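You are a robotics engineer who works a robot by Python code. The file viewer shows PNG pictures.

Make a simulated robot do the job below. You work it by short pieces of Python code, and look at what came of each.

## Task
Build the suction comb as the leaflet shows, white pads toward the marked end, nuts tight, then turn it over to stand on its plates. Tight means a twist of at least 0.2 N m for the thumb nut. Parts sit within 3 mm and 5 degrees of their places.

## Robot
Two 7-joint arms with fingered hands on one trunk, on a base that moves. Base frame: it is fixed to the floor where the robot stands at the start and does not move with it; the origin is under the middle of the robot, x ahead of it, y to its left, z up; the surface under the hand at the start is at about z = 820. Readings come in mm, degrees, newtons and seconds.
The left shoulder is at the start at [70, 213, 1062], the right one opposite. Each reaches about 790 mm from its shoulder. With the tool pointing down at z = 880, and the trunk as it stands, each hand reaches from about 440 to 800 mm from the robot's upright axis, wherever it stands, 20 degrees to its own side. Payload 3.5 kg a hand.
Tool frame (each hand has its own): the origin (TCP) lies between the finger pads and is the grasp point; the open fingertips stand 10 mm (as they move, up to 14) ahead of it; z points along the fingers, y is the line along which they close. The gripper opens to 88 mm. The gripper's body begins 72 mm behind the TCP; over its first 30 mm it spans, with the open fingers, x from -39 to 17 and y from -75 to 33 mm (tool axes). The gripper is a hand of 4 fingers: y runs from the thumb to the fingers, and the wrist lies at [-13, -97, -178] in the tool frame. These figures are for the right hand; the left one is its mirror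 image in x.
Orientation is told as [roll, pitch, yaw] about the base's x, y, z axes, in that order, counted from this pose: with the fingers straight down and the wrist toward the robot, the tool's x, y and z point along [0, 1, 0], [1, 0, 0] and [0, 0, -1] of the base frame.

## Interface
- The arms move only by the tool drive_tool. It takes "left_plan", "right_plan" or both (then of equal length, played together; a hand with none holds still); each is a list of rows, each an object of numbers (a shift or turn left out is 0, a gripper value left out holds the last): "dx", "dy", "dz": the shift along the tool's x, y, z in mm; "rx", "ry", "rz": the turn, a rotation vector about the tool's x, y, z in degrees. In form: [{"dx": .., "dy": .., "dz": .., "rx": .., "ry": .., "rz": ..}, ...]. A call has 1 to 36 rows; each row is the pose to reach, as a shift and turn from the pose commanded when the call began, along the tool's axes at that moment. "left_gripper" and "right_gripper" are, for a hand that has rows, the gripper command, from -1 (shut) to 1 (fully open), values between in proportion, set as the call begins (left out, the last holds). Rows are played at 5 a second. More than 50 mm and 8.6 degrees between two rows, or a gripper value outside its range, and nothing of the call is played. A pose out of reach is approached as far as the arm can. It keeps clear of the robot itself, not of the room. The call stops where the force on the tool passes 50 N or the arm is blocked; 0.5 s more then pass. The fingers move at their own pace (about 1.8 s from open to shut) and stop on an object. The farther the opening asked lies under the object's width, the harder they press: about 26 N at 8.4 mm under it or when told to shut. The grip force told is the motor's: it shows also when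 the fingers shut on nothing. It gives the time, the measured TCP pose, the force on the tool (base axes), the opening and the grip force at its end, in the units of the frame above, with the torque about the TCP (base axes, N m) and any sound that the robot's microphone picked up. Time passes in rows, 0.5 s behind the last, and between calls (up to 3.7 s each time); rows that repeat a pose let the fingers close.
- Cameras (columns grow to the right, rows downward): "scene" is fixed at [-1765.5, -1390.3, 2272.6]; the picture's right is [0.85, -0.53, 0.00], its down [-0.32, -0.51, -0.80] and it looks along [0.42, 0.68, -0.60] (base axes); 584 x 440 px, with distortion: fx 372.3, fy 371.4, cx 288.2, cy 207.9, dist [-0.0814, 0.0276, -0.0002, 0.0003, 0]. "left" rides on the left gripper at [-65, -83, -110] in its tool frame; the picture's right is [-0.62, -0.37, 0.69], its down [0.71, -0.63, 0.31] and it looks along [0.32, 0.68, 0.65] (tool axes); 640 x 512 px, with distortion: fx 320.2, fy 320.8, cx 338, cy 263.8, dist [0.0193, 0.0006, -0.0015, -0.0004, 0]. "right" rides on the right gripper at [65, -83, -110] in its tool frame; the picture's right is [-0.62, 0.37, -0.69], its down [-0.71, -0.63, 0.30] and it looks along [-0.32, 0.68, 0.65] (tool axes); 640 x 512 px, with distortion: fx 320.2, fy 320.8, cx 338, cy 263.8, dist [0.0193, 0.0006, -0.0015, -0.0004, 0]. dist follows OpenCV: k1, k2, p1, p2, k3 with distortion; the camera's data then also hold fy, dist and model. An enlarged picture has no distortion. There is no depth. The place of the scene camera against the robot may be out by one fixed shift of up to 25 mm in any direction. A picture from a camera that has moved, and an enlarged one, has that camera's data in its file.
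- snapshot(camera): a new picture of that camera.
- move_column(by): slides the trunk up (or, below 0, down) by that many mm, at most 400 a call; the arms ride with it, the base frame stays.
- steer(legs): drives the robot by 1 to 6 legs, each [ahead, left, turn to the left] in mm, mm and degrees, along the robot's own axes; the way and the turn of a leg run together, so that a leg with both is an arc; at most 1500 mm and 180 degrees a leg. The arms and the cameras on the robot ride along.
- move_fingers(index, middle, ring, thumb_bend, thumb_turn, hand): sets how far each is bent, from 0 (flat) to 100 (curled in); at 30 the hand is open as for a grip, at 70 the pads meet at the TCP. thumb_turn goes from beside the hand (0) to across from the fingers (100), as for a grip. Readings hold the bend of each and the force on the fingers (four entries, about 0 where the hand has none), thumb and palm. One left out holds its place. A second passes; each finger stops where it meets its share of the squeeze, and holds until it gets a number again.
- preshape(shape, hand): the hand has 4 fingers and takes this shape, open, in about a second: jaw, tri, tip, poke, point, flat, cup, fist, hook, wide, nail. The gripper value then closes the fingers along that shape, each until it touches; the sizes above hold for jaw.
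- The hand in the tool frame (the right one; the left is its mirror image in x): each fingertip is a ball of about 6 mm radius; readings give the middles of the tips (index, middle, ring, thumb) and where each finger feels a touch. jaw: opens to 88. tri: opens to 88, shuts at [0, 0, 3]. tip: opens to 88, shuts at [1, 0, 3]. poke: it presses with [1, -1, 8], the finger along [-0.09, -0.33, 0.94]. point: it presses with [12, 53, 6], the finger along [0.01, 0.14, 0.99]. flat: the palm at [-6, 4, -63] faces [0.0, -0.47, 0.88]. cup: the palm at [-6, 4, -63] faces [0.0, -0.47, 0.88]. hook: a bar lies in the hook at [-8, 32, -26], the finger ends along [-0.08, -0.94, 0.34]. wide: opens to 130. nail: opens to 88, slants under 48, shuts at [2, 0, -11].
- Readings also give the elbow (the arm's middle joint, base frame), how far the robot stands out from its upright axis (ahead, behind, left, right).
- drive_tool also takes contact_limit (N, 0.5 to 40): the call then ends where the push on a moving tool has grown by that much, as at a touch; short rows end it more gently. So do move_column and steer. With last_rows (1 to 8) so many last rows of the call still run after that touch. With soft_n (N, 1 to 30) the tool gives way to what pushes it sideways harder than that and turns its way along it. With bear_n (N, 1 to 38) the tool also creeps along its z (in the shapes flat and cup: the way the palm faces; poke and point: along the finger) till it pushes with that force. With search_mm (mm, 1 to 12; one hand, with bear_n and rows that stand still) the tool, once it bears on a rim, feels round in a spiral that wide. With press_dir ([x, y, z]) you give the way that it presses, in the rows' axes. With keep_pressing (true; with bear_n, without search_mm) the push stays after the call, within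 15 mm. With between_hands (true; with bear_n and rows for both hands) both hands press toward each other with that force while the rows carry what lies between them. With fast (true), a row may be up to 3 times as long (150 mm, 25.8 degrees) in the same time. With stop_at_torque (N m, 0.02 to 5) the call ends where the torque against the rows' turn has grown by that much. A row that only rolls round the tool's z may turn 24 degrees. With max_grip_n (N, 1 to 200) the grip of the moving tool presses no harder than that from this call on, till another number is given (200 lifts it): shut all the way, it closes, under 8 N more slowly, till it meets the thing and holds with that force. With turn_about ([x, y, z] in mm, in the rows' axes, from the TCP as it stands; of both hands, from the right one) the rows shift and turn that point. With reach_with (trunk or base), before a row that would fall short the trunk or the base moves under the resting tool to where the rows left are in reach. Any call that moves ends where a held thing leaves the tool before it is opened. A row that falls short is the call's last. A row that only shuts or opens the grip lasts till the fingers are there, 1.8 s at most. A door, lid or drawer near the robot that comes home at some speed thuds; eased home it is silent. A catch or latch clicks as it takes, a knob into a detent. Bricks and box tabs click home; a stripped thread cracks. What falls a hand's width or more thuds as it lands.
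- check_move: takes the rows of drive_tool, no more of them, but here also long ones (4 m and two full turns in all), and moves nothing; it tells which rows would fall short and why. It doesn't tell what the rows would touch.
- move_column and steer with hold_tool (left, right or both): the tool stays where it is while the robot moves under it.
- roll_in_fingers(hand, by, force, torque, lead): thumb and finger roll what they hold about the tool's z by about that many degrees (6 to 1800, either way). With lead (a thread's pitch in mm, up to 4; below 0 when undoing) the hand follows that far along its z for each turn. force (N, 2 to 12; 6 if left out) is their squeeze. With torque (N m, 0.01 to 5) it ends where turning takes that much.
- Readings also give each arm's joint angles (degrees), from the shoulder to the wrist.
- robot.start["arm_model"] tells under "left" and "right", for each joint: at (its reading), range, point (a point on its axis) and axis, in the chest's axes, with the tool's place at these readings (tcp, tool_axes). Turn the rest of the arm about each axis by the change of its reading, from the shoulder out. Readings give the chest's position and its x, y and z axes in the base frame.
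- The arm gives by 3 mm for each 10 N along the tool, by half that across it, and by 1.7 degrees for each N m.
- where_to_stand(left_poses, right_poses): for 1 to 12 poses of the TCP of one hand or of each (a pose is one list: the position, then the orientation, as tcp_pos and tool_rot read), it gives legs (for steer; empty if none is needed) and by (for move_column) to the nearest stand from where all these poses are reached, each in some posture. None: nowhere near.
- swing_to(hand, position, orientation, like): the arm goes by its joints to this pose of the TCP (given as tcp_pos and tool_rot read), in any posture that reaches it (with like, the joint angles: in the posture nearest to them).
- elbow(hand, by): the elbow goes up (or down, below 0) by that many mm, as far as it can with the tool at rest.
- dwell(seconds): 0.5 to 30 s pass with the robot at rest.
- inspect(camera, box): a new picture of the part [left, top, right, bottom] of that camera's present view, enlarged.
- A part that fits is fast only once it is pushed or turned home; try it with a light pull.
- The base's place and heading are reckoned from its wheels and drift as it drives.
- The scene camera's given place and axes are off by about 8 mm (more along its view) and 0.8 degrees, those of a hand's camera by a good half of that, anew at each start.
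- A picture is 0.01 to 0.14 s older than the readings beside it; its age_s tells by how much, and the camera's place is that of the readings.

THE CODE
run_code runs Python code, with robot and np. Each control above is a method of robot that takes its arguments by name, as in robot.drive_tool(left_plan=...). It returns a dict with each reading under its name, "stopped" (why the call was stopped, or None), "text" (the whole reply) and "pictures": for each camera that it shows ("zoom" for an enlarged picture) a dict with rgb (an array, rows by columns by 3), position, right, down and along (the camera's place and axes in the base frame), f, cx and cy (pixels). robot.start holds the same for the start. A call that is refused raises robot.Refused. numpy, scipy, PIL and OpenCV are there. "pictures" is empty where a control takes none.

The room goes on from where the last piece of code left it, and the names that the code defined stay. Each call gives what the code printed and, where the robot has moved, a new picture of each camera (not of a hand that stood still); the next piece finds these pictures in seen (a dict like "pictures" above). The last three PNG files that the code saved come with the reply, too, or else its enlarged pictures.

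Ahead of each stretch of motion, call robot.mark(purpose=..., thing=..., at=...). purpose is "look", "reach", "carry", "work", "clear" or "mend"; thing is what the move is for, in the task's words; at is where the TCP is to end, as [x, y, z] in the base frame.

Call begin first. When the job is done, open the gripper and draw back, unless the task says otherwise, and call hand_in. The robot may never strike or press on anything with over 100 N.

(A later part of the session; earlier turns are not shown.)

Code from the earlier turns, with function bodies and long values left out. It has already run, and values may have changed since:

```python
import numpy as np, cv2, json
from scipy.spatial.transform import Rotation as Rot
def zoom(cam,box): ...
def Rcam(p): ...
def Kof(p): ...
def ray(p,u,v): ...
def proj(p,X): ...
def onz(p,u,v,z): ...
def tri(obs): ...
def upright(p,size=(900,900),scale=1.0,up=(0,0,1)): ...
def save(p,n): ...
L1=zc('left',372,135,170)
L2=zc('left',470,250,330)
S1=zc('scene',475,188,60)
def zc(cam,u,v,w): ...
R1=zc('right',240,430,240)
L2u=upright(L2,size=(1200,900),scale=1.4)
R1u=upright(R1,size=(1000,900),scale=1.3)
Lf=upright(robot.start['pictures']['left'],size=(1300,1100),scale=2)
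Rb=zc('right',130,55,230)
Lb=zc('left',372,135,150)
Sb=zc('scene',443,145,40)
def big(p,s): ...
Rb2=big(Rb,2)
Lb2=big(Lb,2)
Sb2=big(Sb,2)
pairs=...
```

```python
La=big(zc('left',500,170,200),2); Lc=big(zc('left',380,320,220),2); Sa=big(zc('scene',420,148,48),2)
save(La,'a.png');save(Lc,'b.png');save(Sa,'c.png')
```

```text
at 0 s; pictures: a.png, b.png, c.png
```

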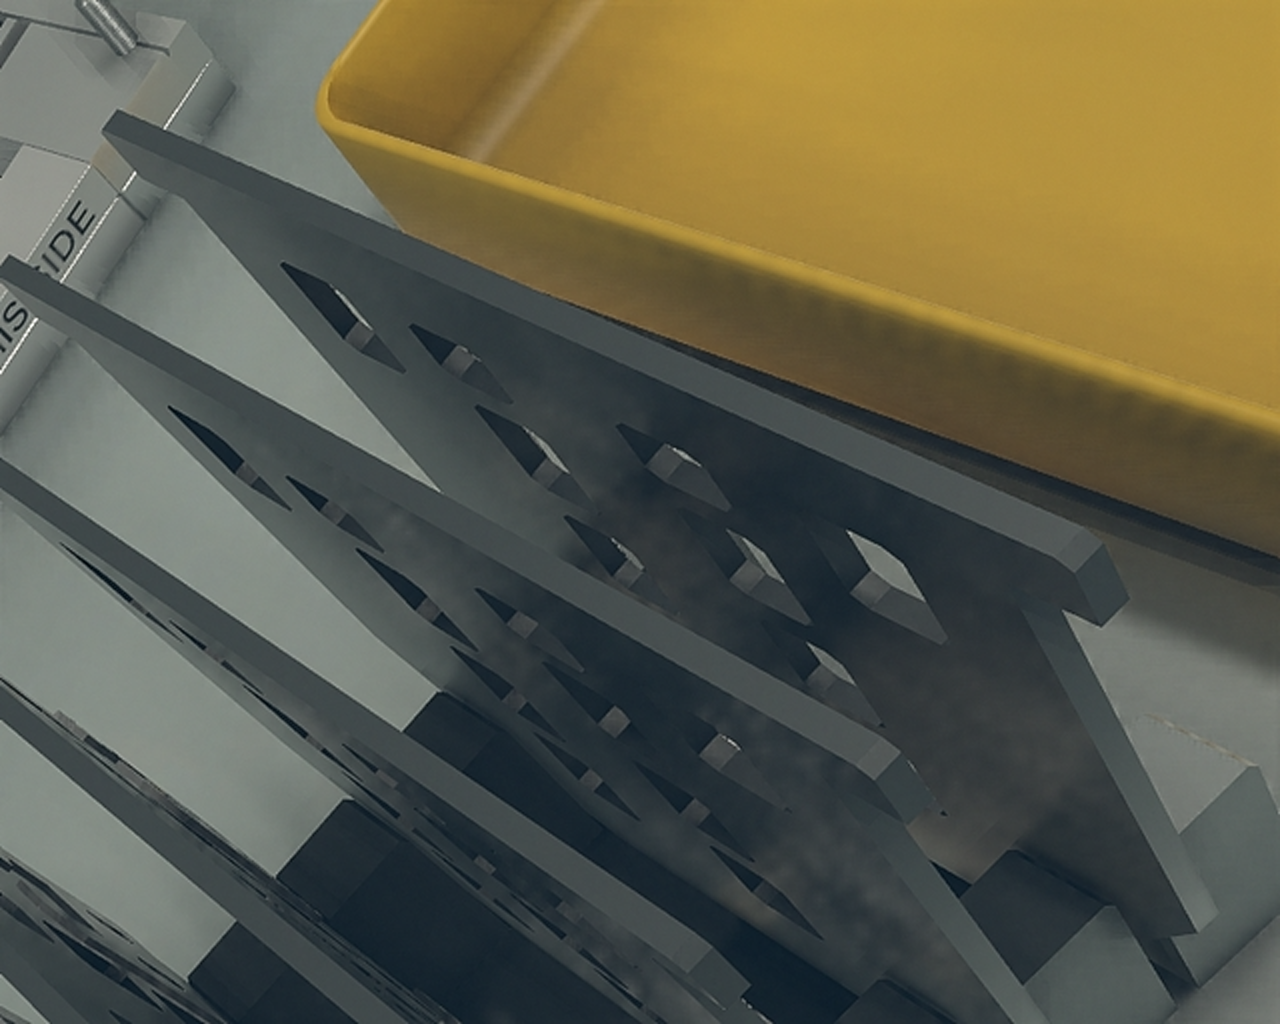

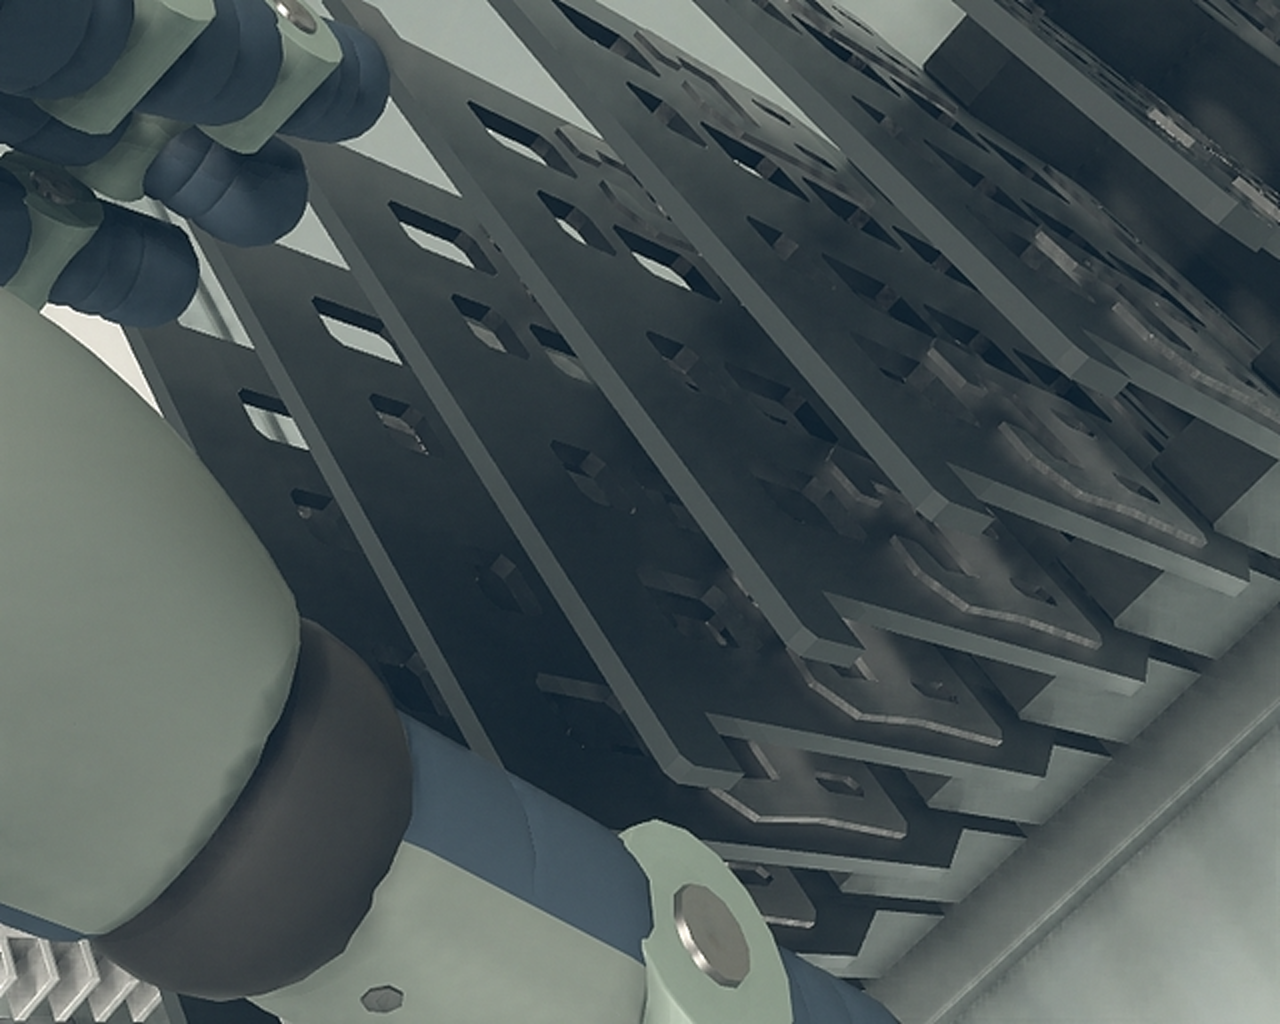

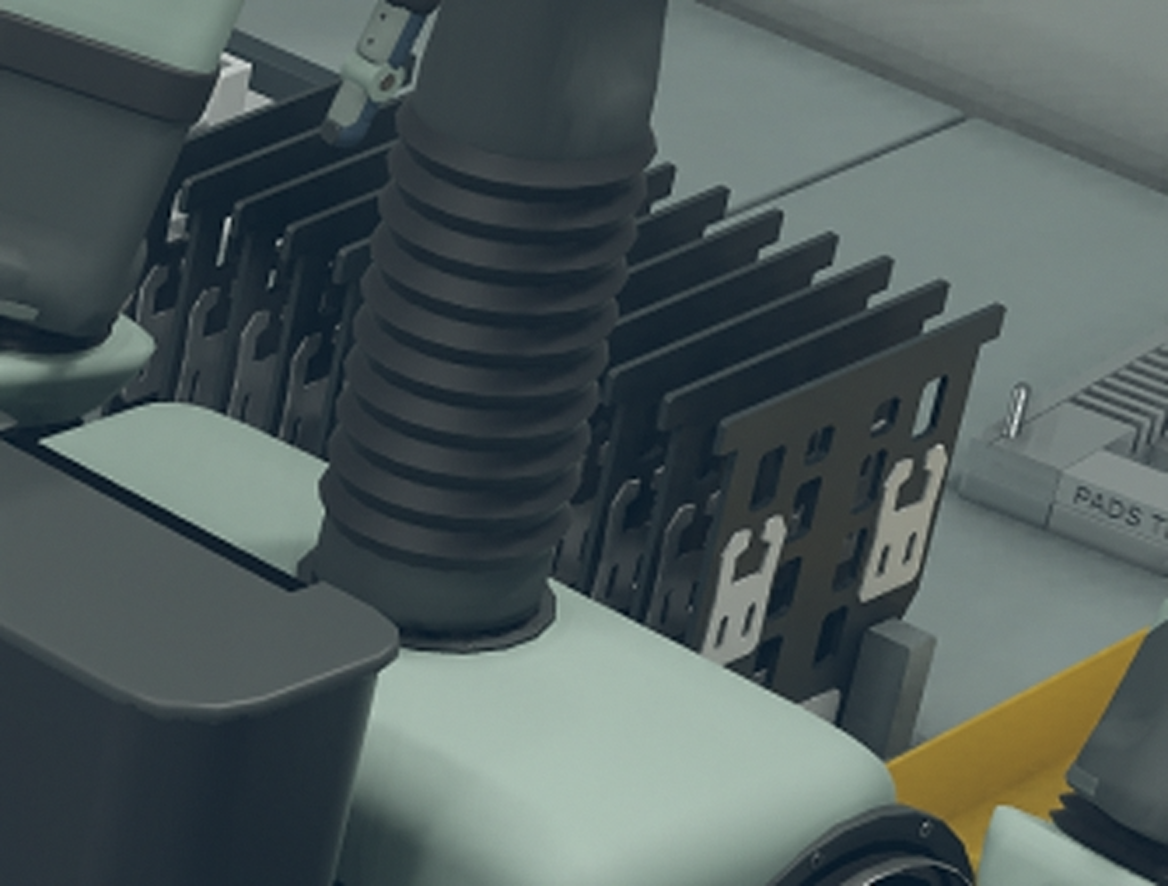

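```python
# scene shift from body points
for k,s,X in [('studFRx',None,None)]: pass
pts={'holeN':((650,606),[776.7,246,854.8]),'seamNLtop':((488,570),[758.2,286.8,853.5]),'seamNLbot':((471,634),[757.4,286.8,833.1])}
for k,(uv,X) in pts.items(): print(k,proj(Sb2,X),uv)
S=robot.start['pictures']['scene']
r=ray(Sb2,650,606); d=np.array([776.7,246,854.8])-Sb2['position']; sh=d-r*(d@r); print('shift',sh)
def shf(p):
    q=dict(p);q['position']=p['position']+sh;return q
for k,a,b in [('p1far',(118,111),(1002,304)),('p1near',(1092,530),(722,422)),('p2near',(885,742),(662,397)),('p3near',(715,955),(608,372)),('p1nearear',(1128,597),(722,452)),('p1shoulder',(1218,912),(685,690))]:
    print(k,tri([(La,*a),(shf(Sa),*b)]))
print('studNL',tri([(Lb2,507,862),(shf(Sb2),442,468)]),'studFL',tri([(Lb2,105,607),(shf(Sb2),766,288)]))
S1b=big(S1,1.8)
for k,uv,z in [('matNL',(124,347),832),('matNR',(582,573),832),('matFR',(896,389),832),('tableNR',(585,628),830),('nut1',(294,298),842),('nut2',(400,262),842),('nut3',(386,345),842),('nut4',(513,332),842),('fit1',(477,169),865),('fit2',(580,216),865),('bar1n',(478,436),848),('bar1f',(720,300),848),('bar2n',(592,490),848),('bar2f',(833,351),848)]:
    print(k,onz(shf(S1b),*uv,z))
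for k,a,b in [('fit1',(307,390),(477,169)),('fit2',(391,261),(580,216)),('nut2',(508,488),(400,262)),('nut1',(701,608),(294,298)),('nut3',(768,478),(386,345)),('matNL',(0,0),(124,347))][:-1]:
    print(k,tri([(R1u,*a),(shf(S1b),*b)]))
save(big(zc('scene',430,215,200),2),'a.png')
save(big(zc('scene',440,205,80),2),'b.png')
```

```text
holeN [637.6 526.2] (650, 606)
seamNLtop [481.3 490.7] (488, 570)
seamNLbot [462.5 553.4] (471, 634)
shift [ 2.8 12.9 19.5]
p1far (array([603.2, 224.1, 986.8]), [0.5270749255329849, 0.5270749255325624])
p1near (array([466.8, 217.4, 984.8]), [2.9820420886325367, 2.9820420886324785])
p2near (array([465.1, 239.5, 984.7]), [3.820575475166579, 3.8205754751666006])
p3near (array([462.3, 260.5, 984.7]), [3.0568954758761824, 3.056895475876506])
p1nearear (array([467.6, 216.5, 973.5]), [1.667597317193934, 1.6675973171943286])
p1shoulder (array([478.2, 215.7, 883.4]), [1.5080172172082549, 1.508017217208169])
studNL (array([762.8, 314.9, 874.2]), [1.0044381167062808, 1.0044381167065517]) studFL (array([938.8, 341.7, 874.5]), [0.40605009140714937, 0.4060500914069596])
matNL [ 425.7 -101.9  832. ]
matNR [ 445.3 -318.3  832. ]
matFR [ 686.  -302.9  832. ]
tableNR [ 414.5 -342.4  830. ]
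nut1 [ 508.3 -124.2  842. ]
nut2 [ 574.3 -129.8  842. ]
nut3 [ 510.3 -170.4  842. ]
nut4 [ 567.  -193.3  842. ]
fit1 [ 634.6 -117.5  865. ]
fit2 [ 638.9 -167.4  865. ]
bar1n [ 473.  -242.2  848. ]
bar1f [ 658.3 -230.1  848. ]
bar2n [ 478.5 -293.8  848. ]
bar2f [ 663.3 -281.8  848. ]
fit1 (array([ 625.3, -120.4,  868.6]), [2.2076683169363496, 2.2076683169360467])
fit2 (array([ 629.2, -170.1,  868.2]), [2.671118044339031, 2.6711180443387446])
nut2 (array([ 567.2, -132. ,  845. ]), [1.6894625434094055, 1.6894625434097872])
nut1 (array([ 502.8, -126.1,  844.7]), [1.0670076932920833, 1.0670076932921537])
nut3 (array([ 504.1, -172.2,  844.7]), [1.549376171046457, 1.5493761710462994])
at 0 s; pictures: a.png, b.png
```

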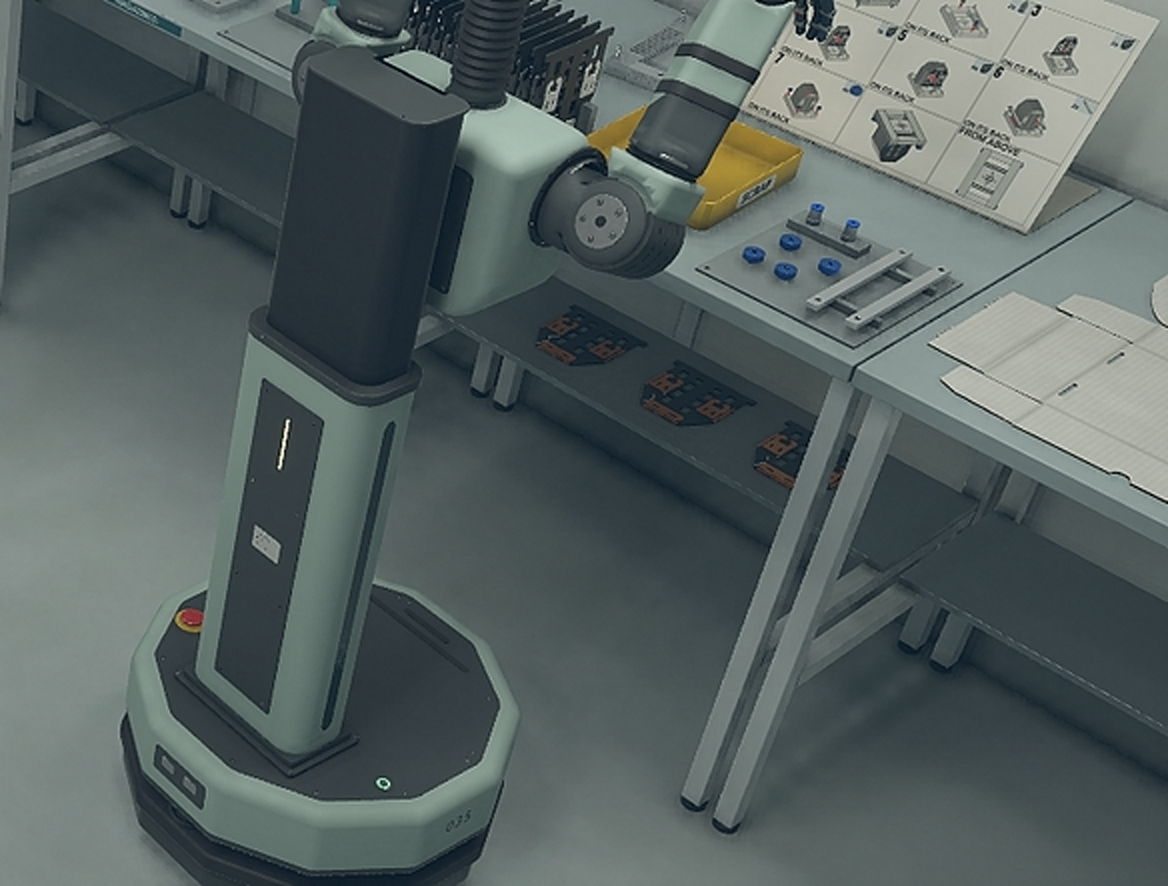

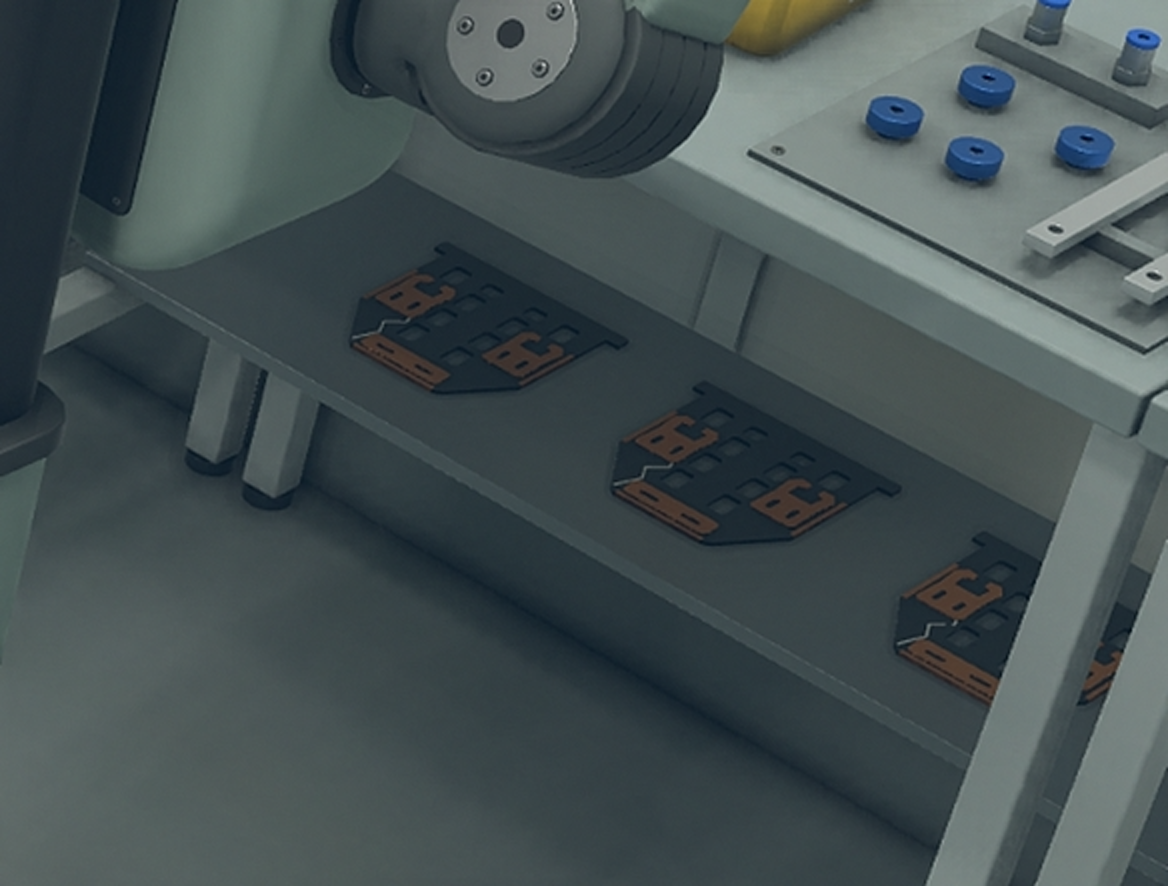

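```python
from scipy.optimize import least_squares
AM=robot.start['arm_model']
R0=np.array([[0,1,0],[1,0,0],[0,0,-1.]]).T
def rpy2R(rpy): return Rot.from_euler('xyz',rpy,degrees=True).as_matrix()@R0
def R2rpy(R): return Rot.from_matrix(R@R0.T).as_euler('xyz',degrees=True)
def rod(a,t):
    K=np.array([[0,-a[2],a[1]],[a[2],0,-a[0]],[-a[1],a[0],0]]);return np.eye(3)+np.sin(t)*K+(1-np.cos(t))*K@K
AMn={h:dict(at=np.array(AM[h]['at']),pt=np.array(AM[h]['point']),ax=np.array(AM[h]['axis'])/np.linalg.norm(AM[h]['axis'],axis=1)[:,None],tcp=np.array(AM[h]['tcp']),R=np.array(AM[h]['tool_axes']).T,rg=np.array(AM[h]['range'])) for h in AM}
def fk(h,q):
    m=AMn[h];R=np.eye(3);t=np.zeros(3);P=[];A=[]
    for i in range(7):
        p=R@m['pt'][i]+t;a=R@m['ax'][i];P.append(p);A.append(a)
        Ri=rod(a,np.radians(q[i]-m['at'][i]));R=Ri@R;t=Ri@(t-p)+p
    return R@m['tcp']+t,R@m['R'],np.array(P),np.array(A)
def ik(h,p,R,q0,iters=60,margin=3,center=0.0):
    m=AMn[h];q=np.array(q0,float);lo=m['rg'][:,0]+margin;hi=m['rg'][:,1]-margin;q=np.clip(q,lo,hi)
    for it in range(iters):
        t,Rc,P,A=fk(h,q)
        e=np.r_[(p-t)/200,Rot.from_matrix(R@Rc.T).as_rotvec()]
        if np.linalg.norm(e)<5e-4 and (center==0 or it>15):break
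        J=np.vstack([np.cross(A,t-P).T/200,A.T])
        free=np.ones(7,bool)
        for _ in range(3):
            Jf=J*free;Ji=Jf.T@np.linalg.inv(Jf@Jf.T+1e-3*np.eye(6));dq=Ji@e
            if center and it<iters-10:
                u=(q-(lo+hi)/2)/((hi-lo)/2);dq=dq+(np.eye(7)-Ji@Jf)@(-center*u**5*free)
            dq=np.degrees(dq);s=np.abs(dq).max()
            if s>15:dq*=15/s
            bad=((q<=lo+1e-6)&(dq<0))|((q>=hi-1e-6)&(dq>0))
            if not (bad&free).any():break
            free&=~bad
        q=np.clip(q+dq,lo,hi)
    t,Rc,P,A=fk(h,q)
    return q,np.linalg.norm(p-t),np.degrees(Rot.from_matrix(R@Rc.T).magnitude())
def chest(r): return np.array(r['chest position']),np.array(r['chest axes']).T
for h in('left','right'):
    c,Rc=chest(robot.start);t,R,P,A=fk(h,robot.start[h+'_joint angles']);print(c+Rc@t,robot.start[h+'_tcp_pos'],R2rpy(Rc@R))
    print('wrist in tool',(P-t)@R, (A@R).round(2).tolist()[-1])
rng=np.random.default_rng(0)
def iks(h,p,R,stand,n=12):
    c=np.array([stand[0],stand[1],stand[3]]);Rz=rod(np.array([0,0,1.]),np.radians(stand[2]))
    pl=Rz.T@(np.array(p,float)-c);Rl=Rz.T@R;out=[];rg=AMn[h]['rg']
    for i in range(n):
        q0=AMn[h]['at'] if i==0 else rng.uniform(rg[:,0],rg[:,1])
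        q,ep,er=ik(h,pl,Rl,q0,center=0.3)
        if ep<1.5 and er<1:
            mg=np.minimum(q-rg[:,0],rg[:,1]-q).min();out.append((mg,q,c+Rz@fk(h,q)[2][3]))
    out.sort(key=lambda x:-x[0]);return out
for uv in [(650,245),(850,372),(1100,500),(60,20),(300,150)]:
    print(onz(shf(big(zc('scene',430,215,200),2)),*uv,830)) if uv==(650,245) else None
Sw=shf(big(zc('scene',430,215,200),2))
for k,uv,z in [('edge',(850,368),830),('edge',(1165,522),830),('edge',(130,18),830),('edge',(290,98),830),('leg',(693,805),0),('leg2',(725,828),0),('legfar',(482,392),0),('legfar',(503,405),0),('basefront',(500,800),120)]:
    print(k,onz(Sw,*uv,z))
```

```text
[ 449.8  333.8 1056.2] [452.6, 334.1, 1055.1] [ 0.  -0.1  0. ]
wrist in tool [[-188.4 -379.2   -6.2]
 [-121.  -379.2   -6.2]
 [-132.9 -363.7  -92.6]
 [-141.7 -305.9 -292.8]
 [   7.5 -159.2 -214.1]
 [  12.7  -96.9 -177.8]
 [  12.6  -63.7 -134. ]] [-0.0, -0.6, -0.8]
[ 558.2  -42.  1087.1] [559.9, -41.1, 1085.2] [-0.  -0.2  0. ]
wrist in tool [[-103.4 -487.6   23.8]
 [-170.9 -487.7   23.8]
 [-171.6 -446.7  -54.7]
 [-153.6 -332.  -228. ]
 [  -8.7 -163.5 -205.3]
 [ -12.6  -96.9 -177.8]
 [ -12.6  -63.8 -133.9]] [-0.0, 0.6, 0.8]
[425.2 -31.7 830. ]
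edge [ 405.7 -341.   830. ]
edge [ 445.1 -701.4  830. ]
edge [272.7 832.2 830. ]
edge [304.  509.9 830. ]
leg [ 484.8 -317.8    0. ]
leg2 [ 487.5 -371.2    0. ]
legfar [992.9 557.5   0. ]
legfar [995.1 509.1   0. ]
basefront [ 147.6 -226.4  120. ]
at 0 s; pictures: 025_zoom.png, 026_zoom.png
```

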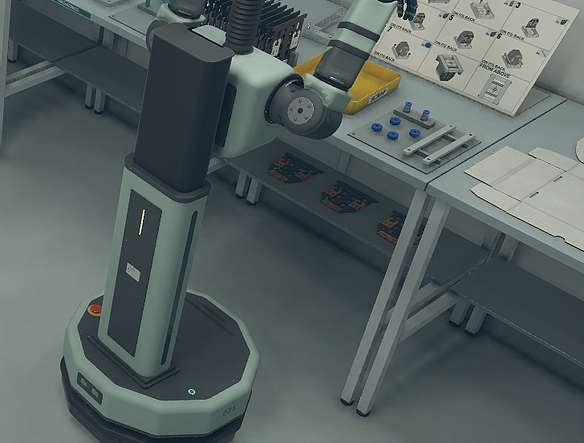

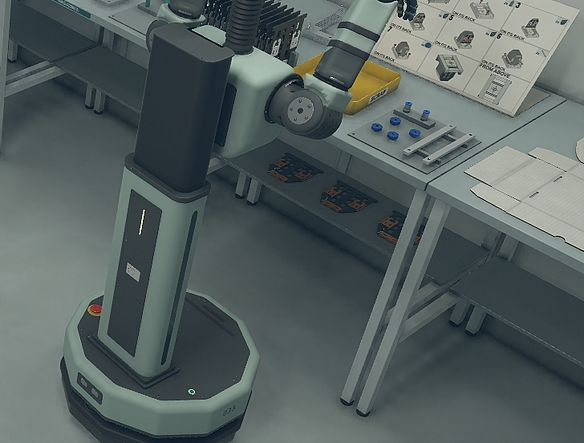

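```python
print(onz(Sw,900,582,330),onz(Sw,455,320,330))
Lp=[[950,273,875,0,0,9],[905,267,990,0,0,9],[820,253,1030,0,0,9],[629,-170,860,0,0,-45]]
Rp=[[535,221,975,0,0,95],[512,460,975,0,0,95],[512,460,1100,0,0,95],[625,-120,860,0,0,45],[777,246,875,0,0,45]]
print(robot.where_to_stand(left_poses=Lp,right_poses=Rp)['text'])
def show(h,pose,stand):
    R=rpy2R(pose[3:]) if len(pose)==6 else pose[1]
    p=pose[:3] if len(pose)==6 else pose[0]
    o=iks(h,p,R,stand,n=10)
    if not o: print(h,p,'NONE');return
    hi=max(o,key=lambda x:x[2][2]);print(h,np.array(p),'best mg %.0f'%o[0][0],o[0][1].round(),'elbow',o[0][2].round(),'n',len(o))
for stand in [(230,120,0,1100),(230,120,0,1250)]:
    print(stand)
    for p in Lp: show('left',p,stand)
    for p in Rp: show('right',p,stand)
```

```text
[ 754.3 -347.9  330. ] [710.6 443.9 330. ]
legs: None
by: None
(230, 120, 0, 1100)
left [950 273 875] best mg 26 [ 97.   3.  62.  29.  53.  -4. -47.] elbow [ 593.  321. 1122.] n 7
left [905 267 990] best mg 28 [126.   5.  34.  63.  42. -19. -15.] elbow [ 551.  340. 1254.] n 3
left [ 820  253 1030] best mg 22 [148.   1.  22.  92.  28. -20.   5.] elbow [ 475.  326. 1337.] n 4
left [629, -170, 860] NONE
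right [535 221 975] best mg 26 [109.  15.  95. 118.  52. -11. -71.] elbow [ 573. -144. 1197.] n 3
right [512, 460, 975] NONE
right [512, 460, 1100] NONE
right [ 625 -120  860] best mg 14 [ 71.  81. 110. 130.  56.   4. -87.] elbow [ 372. -380. 1085.] n 5
right [777 246 875] best mg 17 [111.  -6.  57.  74.  32.  -4. -45.] elbow [ 576.  -41. 1188.] n 3
(230, 120, 0, 1250)
left [950 273 875] best mg 9 [ 76.  -8. -17.  11.   0. -30.  25.] elbow [ 575.  301. 1151.] n 5
left [905 267 990] best mg 29 [ 95.  16.  72.  57.  55.  16. -40.] elbow [ 588.  388. 1269.] n 4
left [ 820  253 1030] best mg 30 [117.  19.  51.  92.  54.  12.  -9.] elbow [ 561.  406. 1363.] n 6
left [629, -170, 860] NONE
right [535 221 975] best mg 26 [108.   7.  60. 118.  21.   4. -78.] elbow [ 583. -106. 1327.] n 3
right [512, 460, 975] NONE
right [512, 460, 1100] NONE
right [ 625 -120  860] best mg 29 [111.  25. -13. 115. -40.  15. -80.] elbow [ 554. -225. 1318.] n 5
right [777 246 875] best mg 20 [ 76.  -3.  79.  57.  37.  15. -81.] elbow [ 580.  -49. 1174.] n 4
at 0 s; pictures: scene
```

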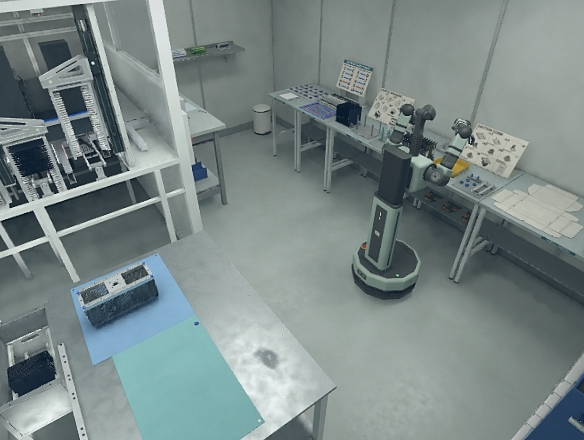

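```python
import time
def bodyp(x,y,z): 
    a=np.radians(9);return [863+x*np.cos(a)-y*np.sin(a),260+x*np.sin(a)+y*np.cos(a),z]
Lp=[[535,221,975,0,0,-85],[535,221,1090,0,0,-85],[512,460,975,0,0,-85],[512,460,1090,0,0,-85]]
Rp=[bodyp(42,0,990)+[0,0,9],bodyp(-42,0,1040)+[0,0,9],bodyp(87,0,875)+[0,0,20],[625,-120,860,0,0,0],[503,-126,840,0,0,-20],[570,-288,845,0,0,-85],[570,-288,845,0,0,95],bodyp(87,70,865)+[0,0,-21],bodyp(87,-70,865)+[0,0,54],bodyp(-87,70,865)+[0,0,9],bodyp(-87,-70,865)+[0,0,30],bodyp(0,-70,865)+[0,0,99]]
def mg(h,pose,stand,n=5):
    o=iks(h,pose[:3],rpy2R(pose[3:]),stand,n=n)
    return int(o[0][0]) if o else -1
t=time.time()
for st in [(230,180,20,1100),(230,180,20,1200),(230,180,30,1150),(260,160,25,1150),(200,180,30,1150),(260,160,15,1150)]:
    print(st,[mg('left',p,st) for p in Lp],[mg('right',p,st) for p in Rp],round(time.time()-t))
```

```text
(230, 180, 20, 1100) [21, 31, 16, 22] [29, 28, 32, -1, -1, 8, 22, -1, 42, 24, 30, 48] 1
(230, 180, 20, 1200) [22, 22, 23, 24] [32, 35, 26, 7, -1, 18, 26, -1, 31, 23, 37, 41] 2
(230, 180, 30, 1150) [22, 23, 31, 27] [40, 26, 43, -1, -1, 13, 32, 10, 57, 32, 25, 59] 3
(260, 160, 25, 1150) [16, 21, 23, 8] [34, 28, 38, -1, -1, 6, 27, 15, 50, 23, 25, 54] 4
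(200, 180, 30, 1150) [27, 23, 27, 33] [41, 29, 41, 4, -1, 19, 33, -1, 43, 33, 31, 51] 5
(260, 160, 15, 1150) [8, 14, 15, 16] [26, 28, 25, -1, -1, 6, 24, -1, 34, 18, 33, 43] 6
at 0 s; pictures: none, as the robot has not moved
```

```python
def pose(r,h): return np.array(r[h+'_tcp_pos'],float),rpy2R(r[h+'_tool_rot'])
def drawtips(p,r,h,im=None):
    t,R=pose(r,h);im=p['rgb'].copy() if im is None else im
    for f in r[h+'_fingertips']:
        X=t+R@np.array(f);d=X-p['position'];d/=np.linalg.norm(d);a=np.cross(d,[0,0,1]);a/=np.linalg.norm(a);b=np.cross(d,a)
        pts=proj(p,[X+6*(a*np.cos(s)+b*np.sin(s)) for s in np.linspace(0,2*np.pi,40)])
        cv2.polylines(im,[np.int32(pts*8)],True,(255,0,0),1,cv2.LINE_AA,3)
    return im
ims=[]
for h,cs in (('right',[(375,270),(275,440)]),('left',[(305,255),(410,425)])):
    for c in cs: ims.append(drawtips(zc(h,*c,110),robot.start,h))
save(np.vstack([np.hstack(ims[:2]),np.hstack(ims[2:])]),'a.png')
for h in('left','right'):
    t,R=pose(robot.start,h);p=robot.start['pictures'][h]
    print(h,R.T@(p['position']-t),np.round(R.T@Rcam(p),4).tolist())
st=(235,170,25,1200)
for p in ([629,-170,860],[503,-126,840],[567,-132,840],[504,-172,840]):
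    print([ (y,mg('right',p+[0,0,y],st)) for y in (-60,-30,0,30,60,90,120)])
```

```text
left [ -64.6  -83.1 -109.1] [[-0.6188, 0.7151, 0.325], [-0.3684, -0.6297, 0.6839], [0.6937, 0.3036, 0.6531]]
right [  65.9  -81.4 -109.1] [[-0.618, -0.7163, -0.3243], [0.3692, -0.6284, 0.6847], [-0.6942, 0.3035, 0.6527]]
[(-60, 6), (-30, 6), (0, 12), (30, 22), (60, 29), (90, 21), (120, 14)]
[(-60, -1), (-30, -1), (0, -1), (30, 6), (60, 13), (90, 11), (120, 3)]
[(-60, -1), (-30, -1), (0, 3), (30, 12), (60, 19), (90, 26), (120, 3)]
[(-60, -1), (-30, -1), (0, 6), (30, 14), (60, 21), (90, 13), (120, 13)]
at 0 s; pictures: a.png
```

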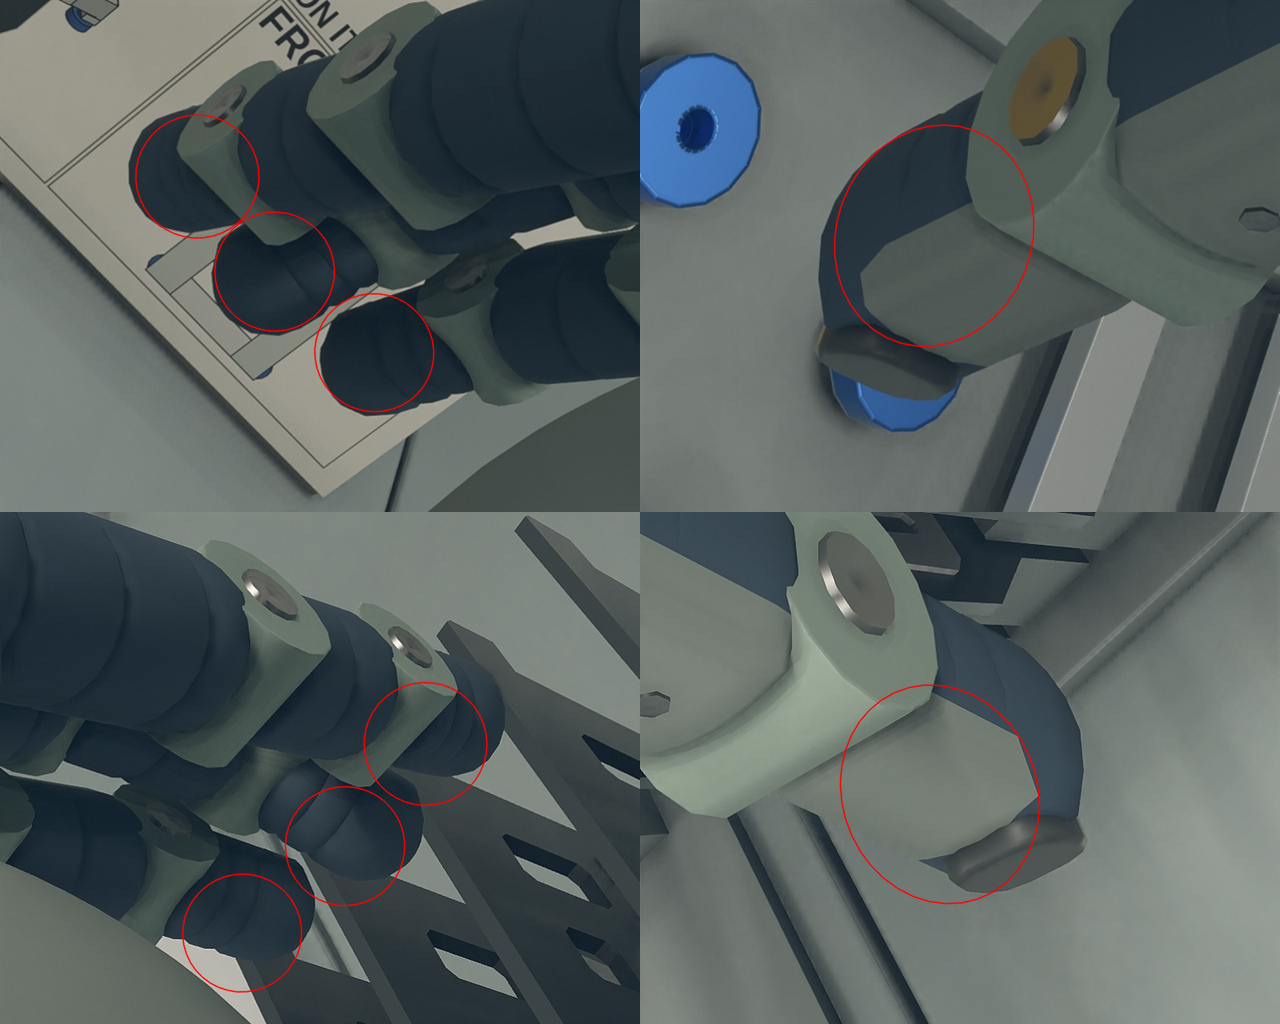

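```python
from scipy.spatial.transform import Slerp
from scipy.ndimage import gaussian_filter1d
last=robot.start
LOG=[]
def upd(r):
    global last
    last=r;LOG.append({k:v for k,v in r.items() if k!='pictures'});return r
def cur(h): return pose(last,h)
def P(p,rpy=None,R=None): return (np.array(p,float),rpy2R(rpy) if R is None else R)
def dense(start,wps,blend=25.):
    # dense path, corners rounded; cost unit = mm (1 deg = 5.3 mm)
    pts=[start]+list(wps);ps=[start[0]];qs=[Rot.from_matrix(start[1]).as_quat()]
    for a,b in zip(pts[:-1],pts[1:]):
        ang=np.degrees(Rot.from_matrix(a[1].T@b[1]).magnitude());n=max(1,int(np.ceil(max(np.linalg.norm(b[0]-a[0]),ang*5.3))))
        s=np.arange(1,n+1)/n;sl=Slerp([0,1],Rot.from_matrix([a[1],b[1]]))(s).as_quat()
        for i in range(n):
            ps.append(a[0]+(b[0]-a[0])*s[i]);q=sl[i];qs.append(q if q@qs[-1]>0 else -q)
    X=np.hstack([np.array(ps),np.array(qs)])
    if len(wps)>1 and blend>0:
        m=min(int(4*blend),len(X)-1);Y=np.vstack([2*X[0]-X[m:0:-1],X,2*X[-1]-X[-2:-m-2:-1]])
        X=gaussian_filter1d(Y,blend/2,axis=0)[m:m+len(X)]
    return X
def prof(n):
    if n<=2: return np.arange(1,n+1)/n
    k=min(3.,n/2.5);t=np.arange(n)+.5;v=np.minimum(1,np.minimum(t+.3,n-t+.0)/k);return np.cumsum(v)/v.sum()
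def nrows(X,v):
    Lg=len(X)-1
    for n in range(1,200):
        if np.diff(np.r_[0,prof(n)]).max()*Lg<=v: return n
def sample(X,n):
    s=prof(n)*(len(X)-1);Y=np.array([np.interp(s,np.arange(len(X)),X[:,j]) for j in range(7)]).T
    return [(y[:3],Rot.from_quat(y[3:]).as_matrix()) for y in Y]
def torows(start,poses):
    out=[]
    for p,R in poses:
        d=start[1].T@(p-start[0]);w=Rot.from_matrix(start[1].T@R).as_rotvec(degrees=True)
        out.append(dict(zip(('dx','dy','dz','rx','ry','rz'),[round(float(x),3) for x in np.r_[d,w]])))
    return out
def plan(left=None,right=None,v=40,blend=25.,hold=0,n=None):
    Xs={h:dense(cur(h),w,blend) for h,w in(('left',left),('right',right)) if w is not None}
    n=n or max(nrows(X,v) for X in Xs.values())
    out={}
    for h,X in Xs.items():
        ps=sample(X,n);ps+=[ps[-1]]*hold;out[h+'_plan']=torows(cur(h),ps)
    return out
def rep(r,hs=('left','right')):
    print('t',r['time_s'],'stopped:',r['stopped'],{k:r[k] for k in r if 'sound' in k})
    for h in hs:
        print(' ',h,r[h+'_tcp_pos'],r[h+'_tool_rot'],'F',r[h+'_wrist_force'],'T',r[h+'_torque'],'op',r[h+'_opening'],'gf',r[h+'_finger_force'],'q',np.round(r[h+'_joint angles']).astype(int).tolist())
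    extra=[l for l in r['text'].split('\n') if l.split(':')[0].strip() not in r and l.strip()]
    if extra: print('  >>',extra)
def go(left=None,right=None,v=40,blend=25.,hold=0,n=None,quiet=False,**kw):
    pl=plan(left,right,v,blend,hold,n);r=upd(robot.drive_tool(**pl,**kw))
    if not quiet or r['stopped']: rep(r,[h for h,w in(('left',left),('right',right)) if w is not None])
    return r
def chk(left=None,right=None,v=40,blend=25.):
    pl=plan(left,right,v,blend);print('rows',len(list(pl.values())[0]));print(robot.check_move(**pl)['text'])
def gv(mm,full=88.): return float(np.clip(2*mm/full-1,-1,1))
def tag(p,h,r=None):
    r=r or last;q=dict(p);q['h']=h;q['tp'],q['tR']=pose(r,h);return q
def zt(h,X,w=108,s=1):
    p=robot.snapshot(camera=h)['pictures'][h] if h not in last.get('pictures',{}) else last['pictures'][h]
    u,v=proj(p,X);z=tag(zc(h,u,v,w),h);return big(z,s) if s!=1 else z
R1t=tag(R1u,'right',robot.start)
Z0=zt('right',[600,-140,855],130)
robot.mark(purpose='reach',thing='first fitting',at=[625,-120,860])
r=upd(robot.preshape(shape='tri',hand='right'));print(r['right_fingertips'])
r=go(right=[P([622,-118,930],[0,0,20])],right_gripper=gv(50));print(r['text'])
Z1=zt('right',[610,-140,855],200)
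save(Z0,'a.png');save(big(Z1,2),'b.png')
```

```text
[[6.3, 49.3, 1.0], [-7.1, 49.9, 2.4], [-20.8, -6.3, -44.2], [-0.6, -50.1, 1.4]]
t 3.6 stopped: None {}
  right [623.4, -118.5, 929.8] [0.0, 0.1, 20.0] F [-0.8, 0.3, -0.1] T [0.0, 0.02, -0.04] op 48.9 gf 0.0 q [133, 14, 31, 86, 21, -14, -30]
time_s: 3.6
left_tcp_pos: [452.3, 334.1, 1055.5]
left_tool_rot: [-0.1, 0.1, 0.0]
left_wrist_force: [0.9, 0.6, 0.0]
left_torque: [0.0, -0.02, -0.03]
left_opening: 87.7
left_finger_force: 0.0
left_shape: jaw
left_bend: [30.0, 30.0, 30.0, 30.0, 97.0]
left_finger forces: [0.0, 0.1, 0.1, 0.0, 0.0, 0.1]
left_fingertips: [[-5.4, 49.3, 1.8], [8.9, 50.1, 2.9], [22.5, 49.8, -0.5], [0.0, -50.5, 1.1]]
left_joint angles: [170.0, -7.8, -41.8, 116.0, -37.3, -23.2, -10.5]
left_elbow: [143.9, 190.3, 1351.6]
right_tcp_pos: [623.4, -118.5, 929.8]
right_tool_rot: [0.0, 0.1, 20.0]
right_wrist_force: [-0.8, 0.3, -0.1]
right_torque: [0.0, 0.02, -0.04]
right_opening: 48.9
right_finger_force: 0.0
right_shape: tri
right_bend: [48.0, 48.0, 95.0, 48.0, 100.0]
right_finger forces: [0.1, 0.1, 0.1, 0.0, 0.0, 0.1]
right_fingertips: [[7.6, 30.4, 2.5], [-7.5, 31.3, 3.7], [-20.1, -5.6, -46.9], [-0.2, -31.7, 1.4]]
right_joint angles: [133.4, 14.2, 30.7, 85.6, 21.3, -14.5, -30.3]
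right_elbow: [296.3, -271.8, 1240.2]
right joints allow a turn about the tool's z of: [80.0, -80.0]
trunk travel left (down, up): [-625.0, 215.0]
robot x, y, heading: [0.9, 0.5, -0.2]
stands out: [683.0, 265.0, 389.0, 342.0]
chest position: [3.8, 0.2, 1061.7]
chest axes: [[1.0, 0.0, -0.0029], [0.0, 1.0, -0.0003], [0.0029, 0.0003, 1.0]]
at 4 s; pictures: scene, right, a.png, b.png
```

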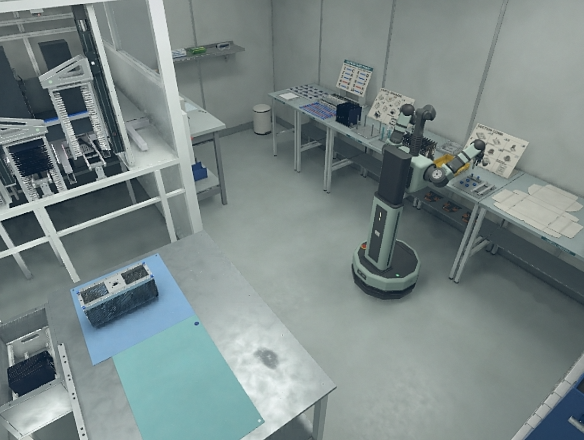

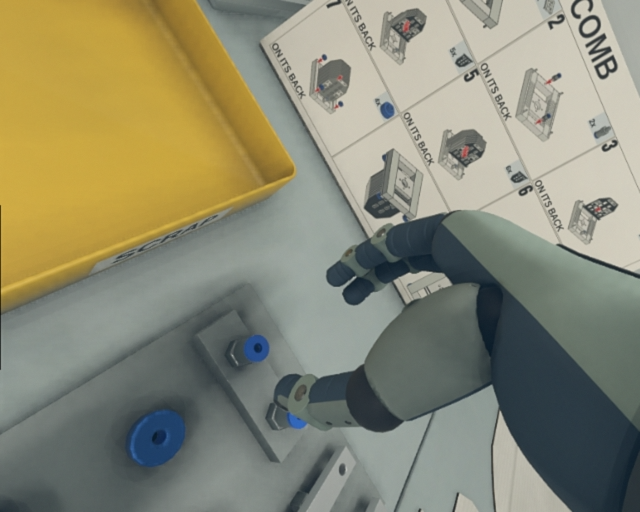

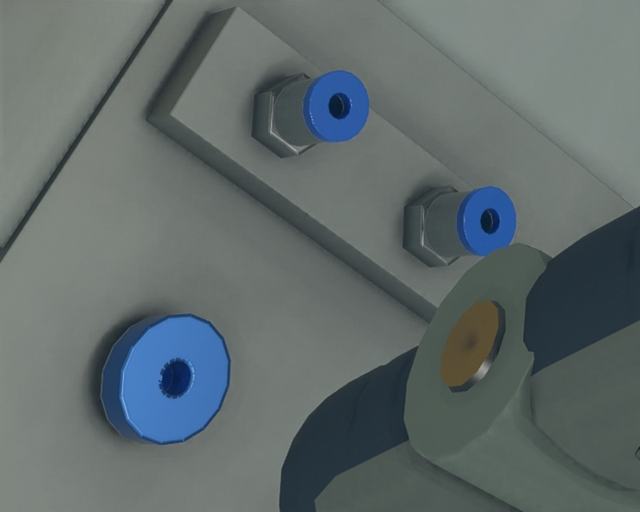

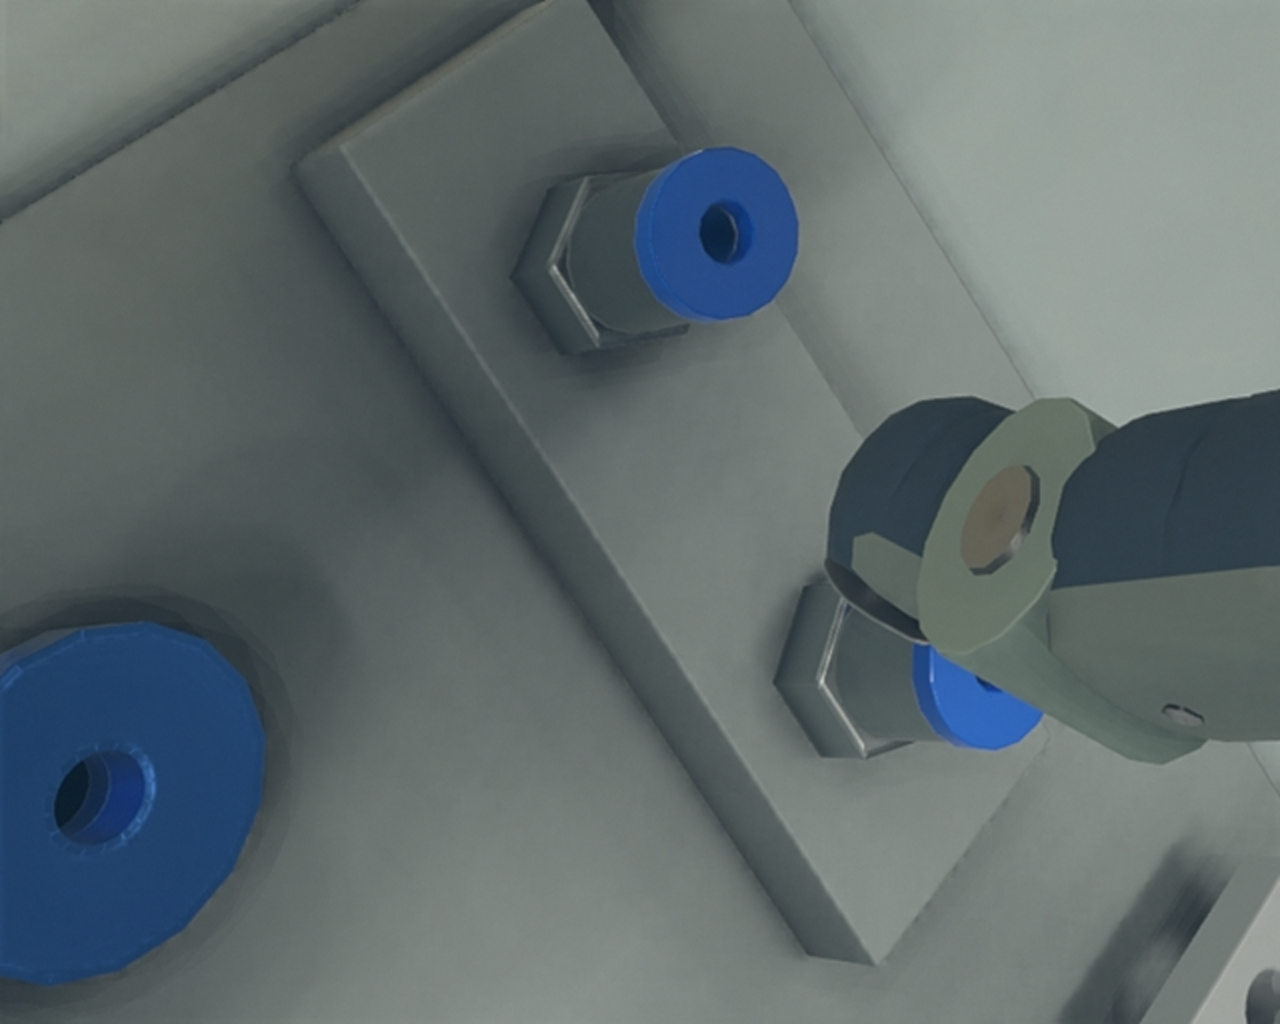

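```python
Z1b=big(Z1,2)
for k,a,b in [('fit1',(339,105),(726,232)),('nut2',(176,378),(102,797)),('blockbot',(147,119),(293,170)),('blocktop',(170,115),(343,149))]:
    print(k,tri([(Z0,*a),(Z1b,*b)]))
X,_=tri([(Z0,339,105),(Z1b,726,232)]);print('dia',np.linalg.norm(onz(Z1b,726,148,X[2])-onz(Z1b,722,320,X[2])))
t,R=pose(last,'right');p=last['pictures']['right'];print(R.T@(p['position']-t))
A=[upright(zc('right',*c),size=(800,700),scale=1.3)['rgb'] for c in [(590,215,110),(600,130,108)]]
save(np.hstack(A),'a.png')
LF1=tag(zc('right',440,110,400),'right')
save(upright(zc('right',465,150,130),size=(900,800),scale=1.5),'b.png')
```

```text
fit1 (array([ 627. , -121.7,  862. ]), [0.4064555437984469, 0.4064555437986229])
nut2 (array([ 568.5, -135. ,  835.5]), [0.19290475071111926, 0.19290475071125673])
blockbot (array([610.7, -98.5, 823.9]), [0.2378835404522086, 0.23788354045218613])
blocktop (array([610.3, -98.3, 836.6]), [0.4656325091402443, 0.46563250914014437])
dia 16.017752696299823
Traceback (most recent call last):
  File "code15", line 6, in <module>
    t,R=pose(last,'right');p=last['pictures']['right'];print(R.T@(p['position']-t))
                             ~~~~~~~~~~~~~~~~^^^^^^^^^
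KeyError: 'right'
at 4 s; pictures: none, as the robot has not moved
```

```python
LF1=tag(zc('right',440,110,400),'right')
A=[upright(zc('right',*c),size=(800,700),scale=1.3)['rgb'] for c in [(590,215,110),(465,150,120)]]
save(np.hstack(A),'a.png')
p=Z1;t,R=pose(last,'right');print(R.T@(p['position']-t))
r=go(right=[P([626.3,-121.7,855.5],[0,0,20])],right_gripper=gv(34),v=25)
Z2=zt('right',[627,-121.7,855],130,2);save(drawtips(Z2,last,'right'),'b.png');print(last['right_fingertips'])
```

```text
[  65.9  -82.  -110.7]
t 5.0 stopped: None {}
  right [626.5, -120.7, 856.4] [0.0, 0.1, 20.0] F [-0.2, -0.1, 0.1] T [0.03, 0.04, -0.03] op 32.0 gf 0.1 q [125, 14, 29, 86, 17, -6, -31]
[[6.6, 22.9, 4.2], [-8.3, 21.6, 2.5], [-20.1, -5.6, -46.9], [0.3, -23.0, 3.1]]
at 5 s; pictures: scene, right, a.png, b.png
```

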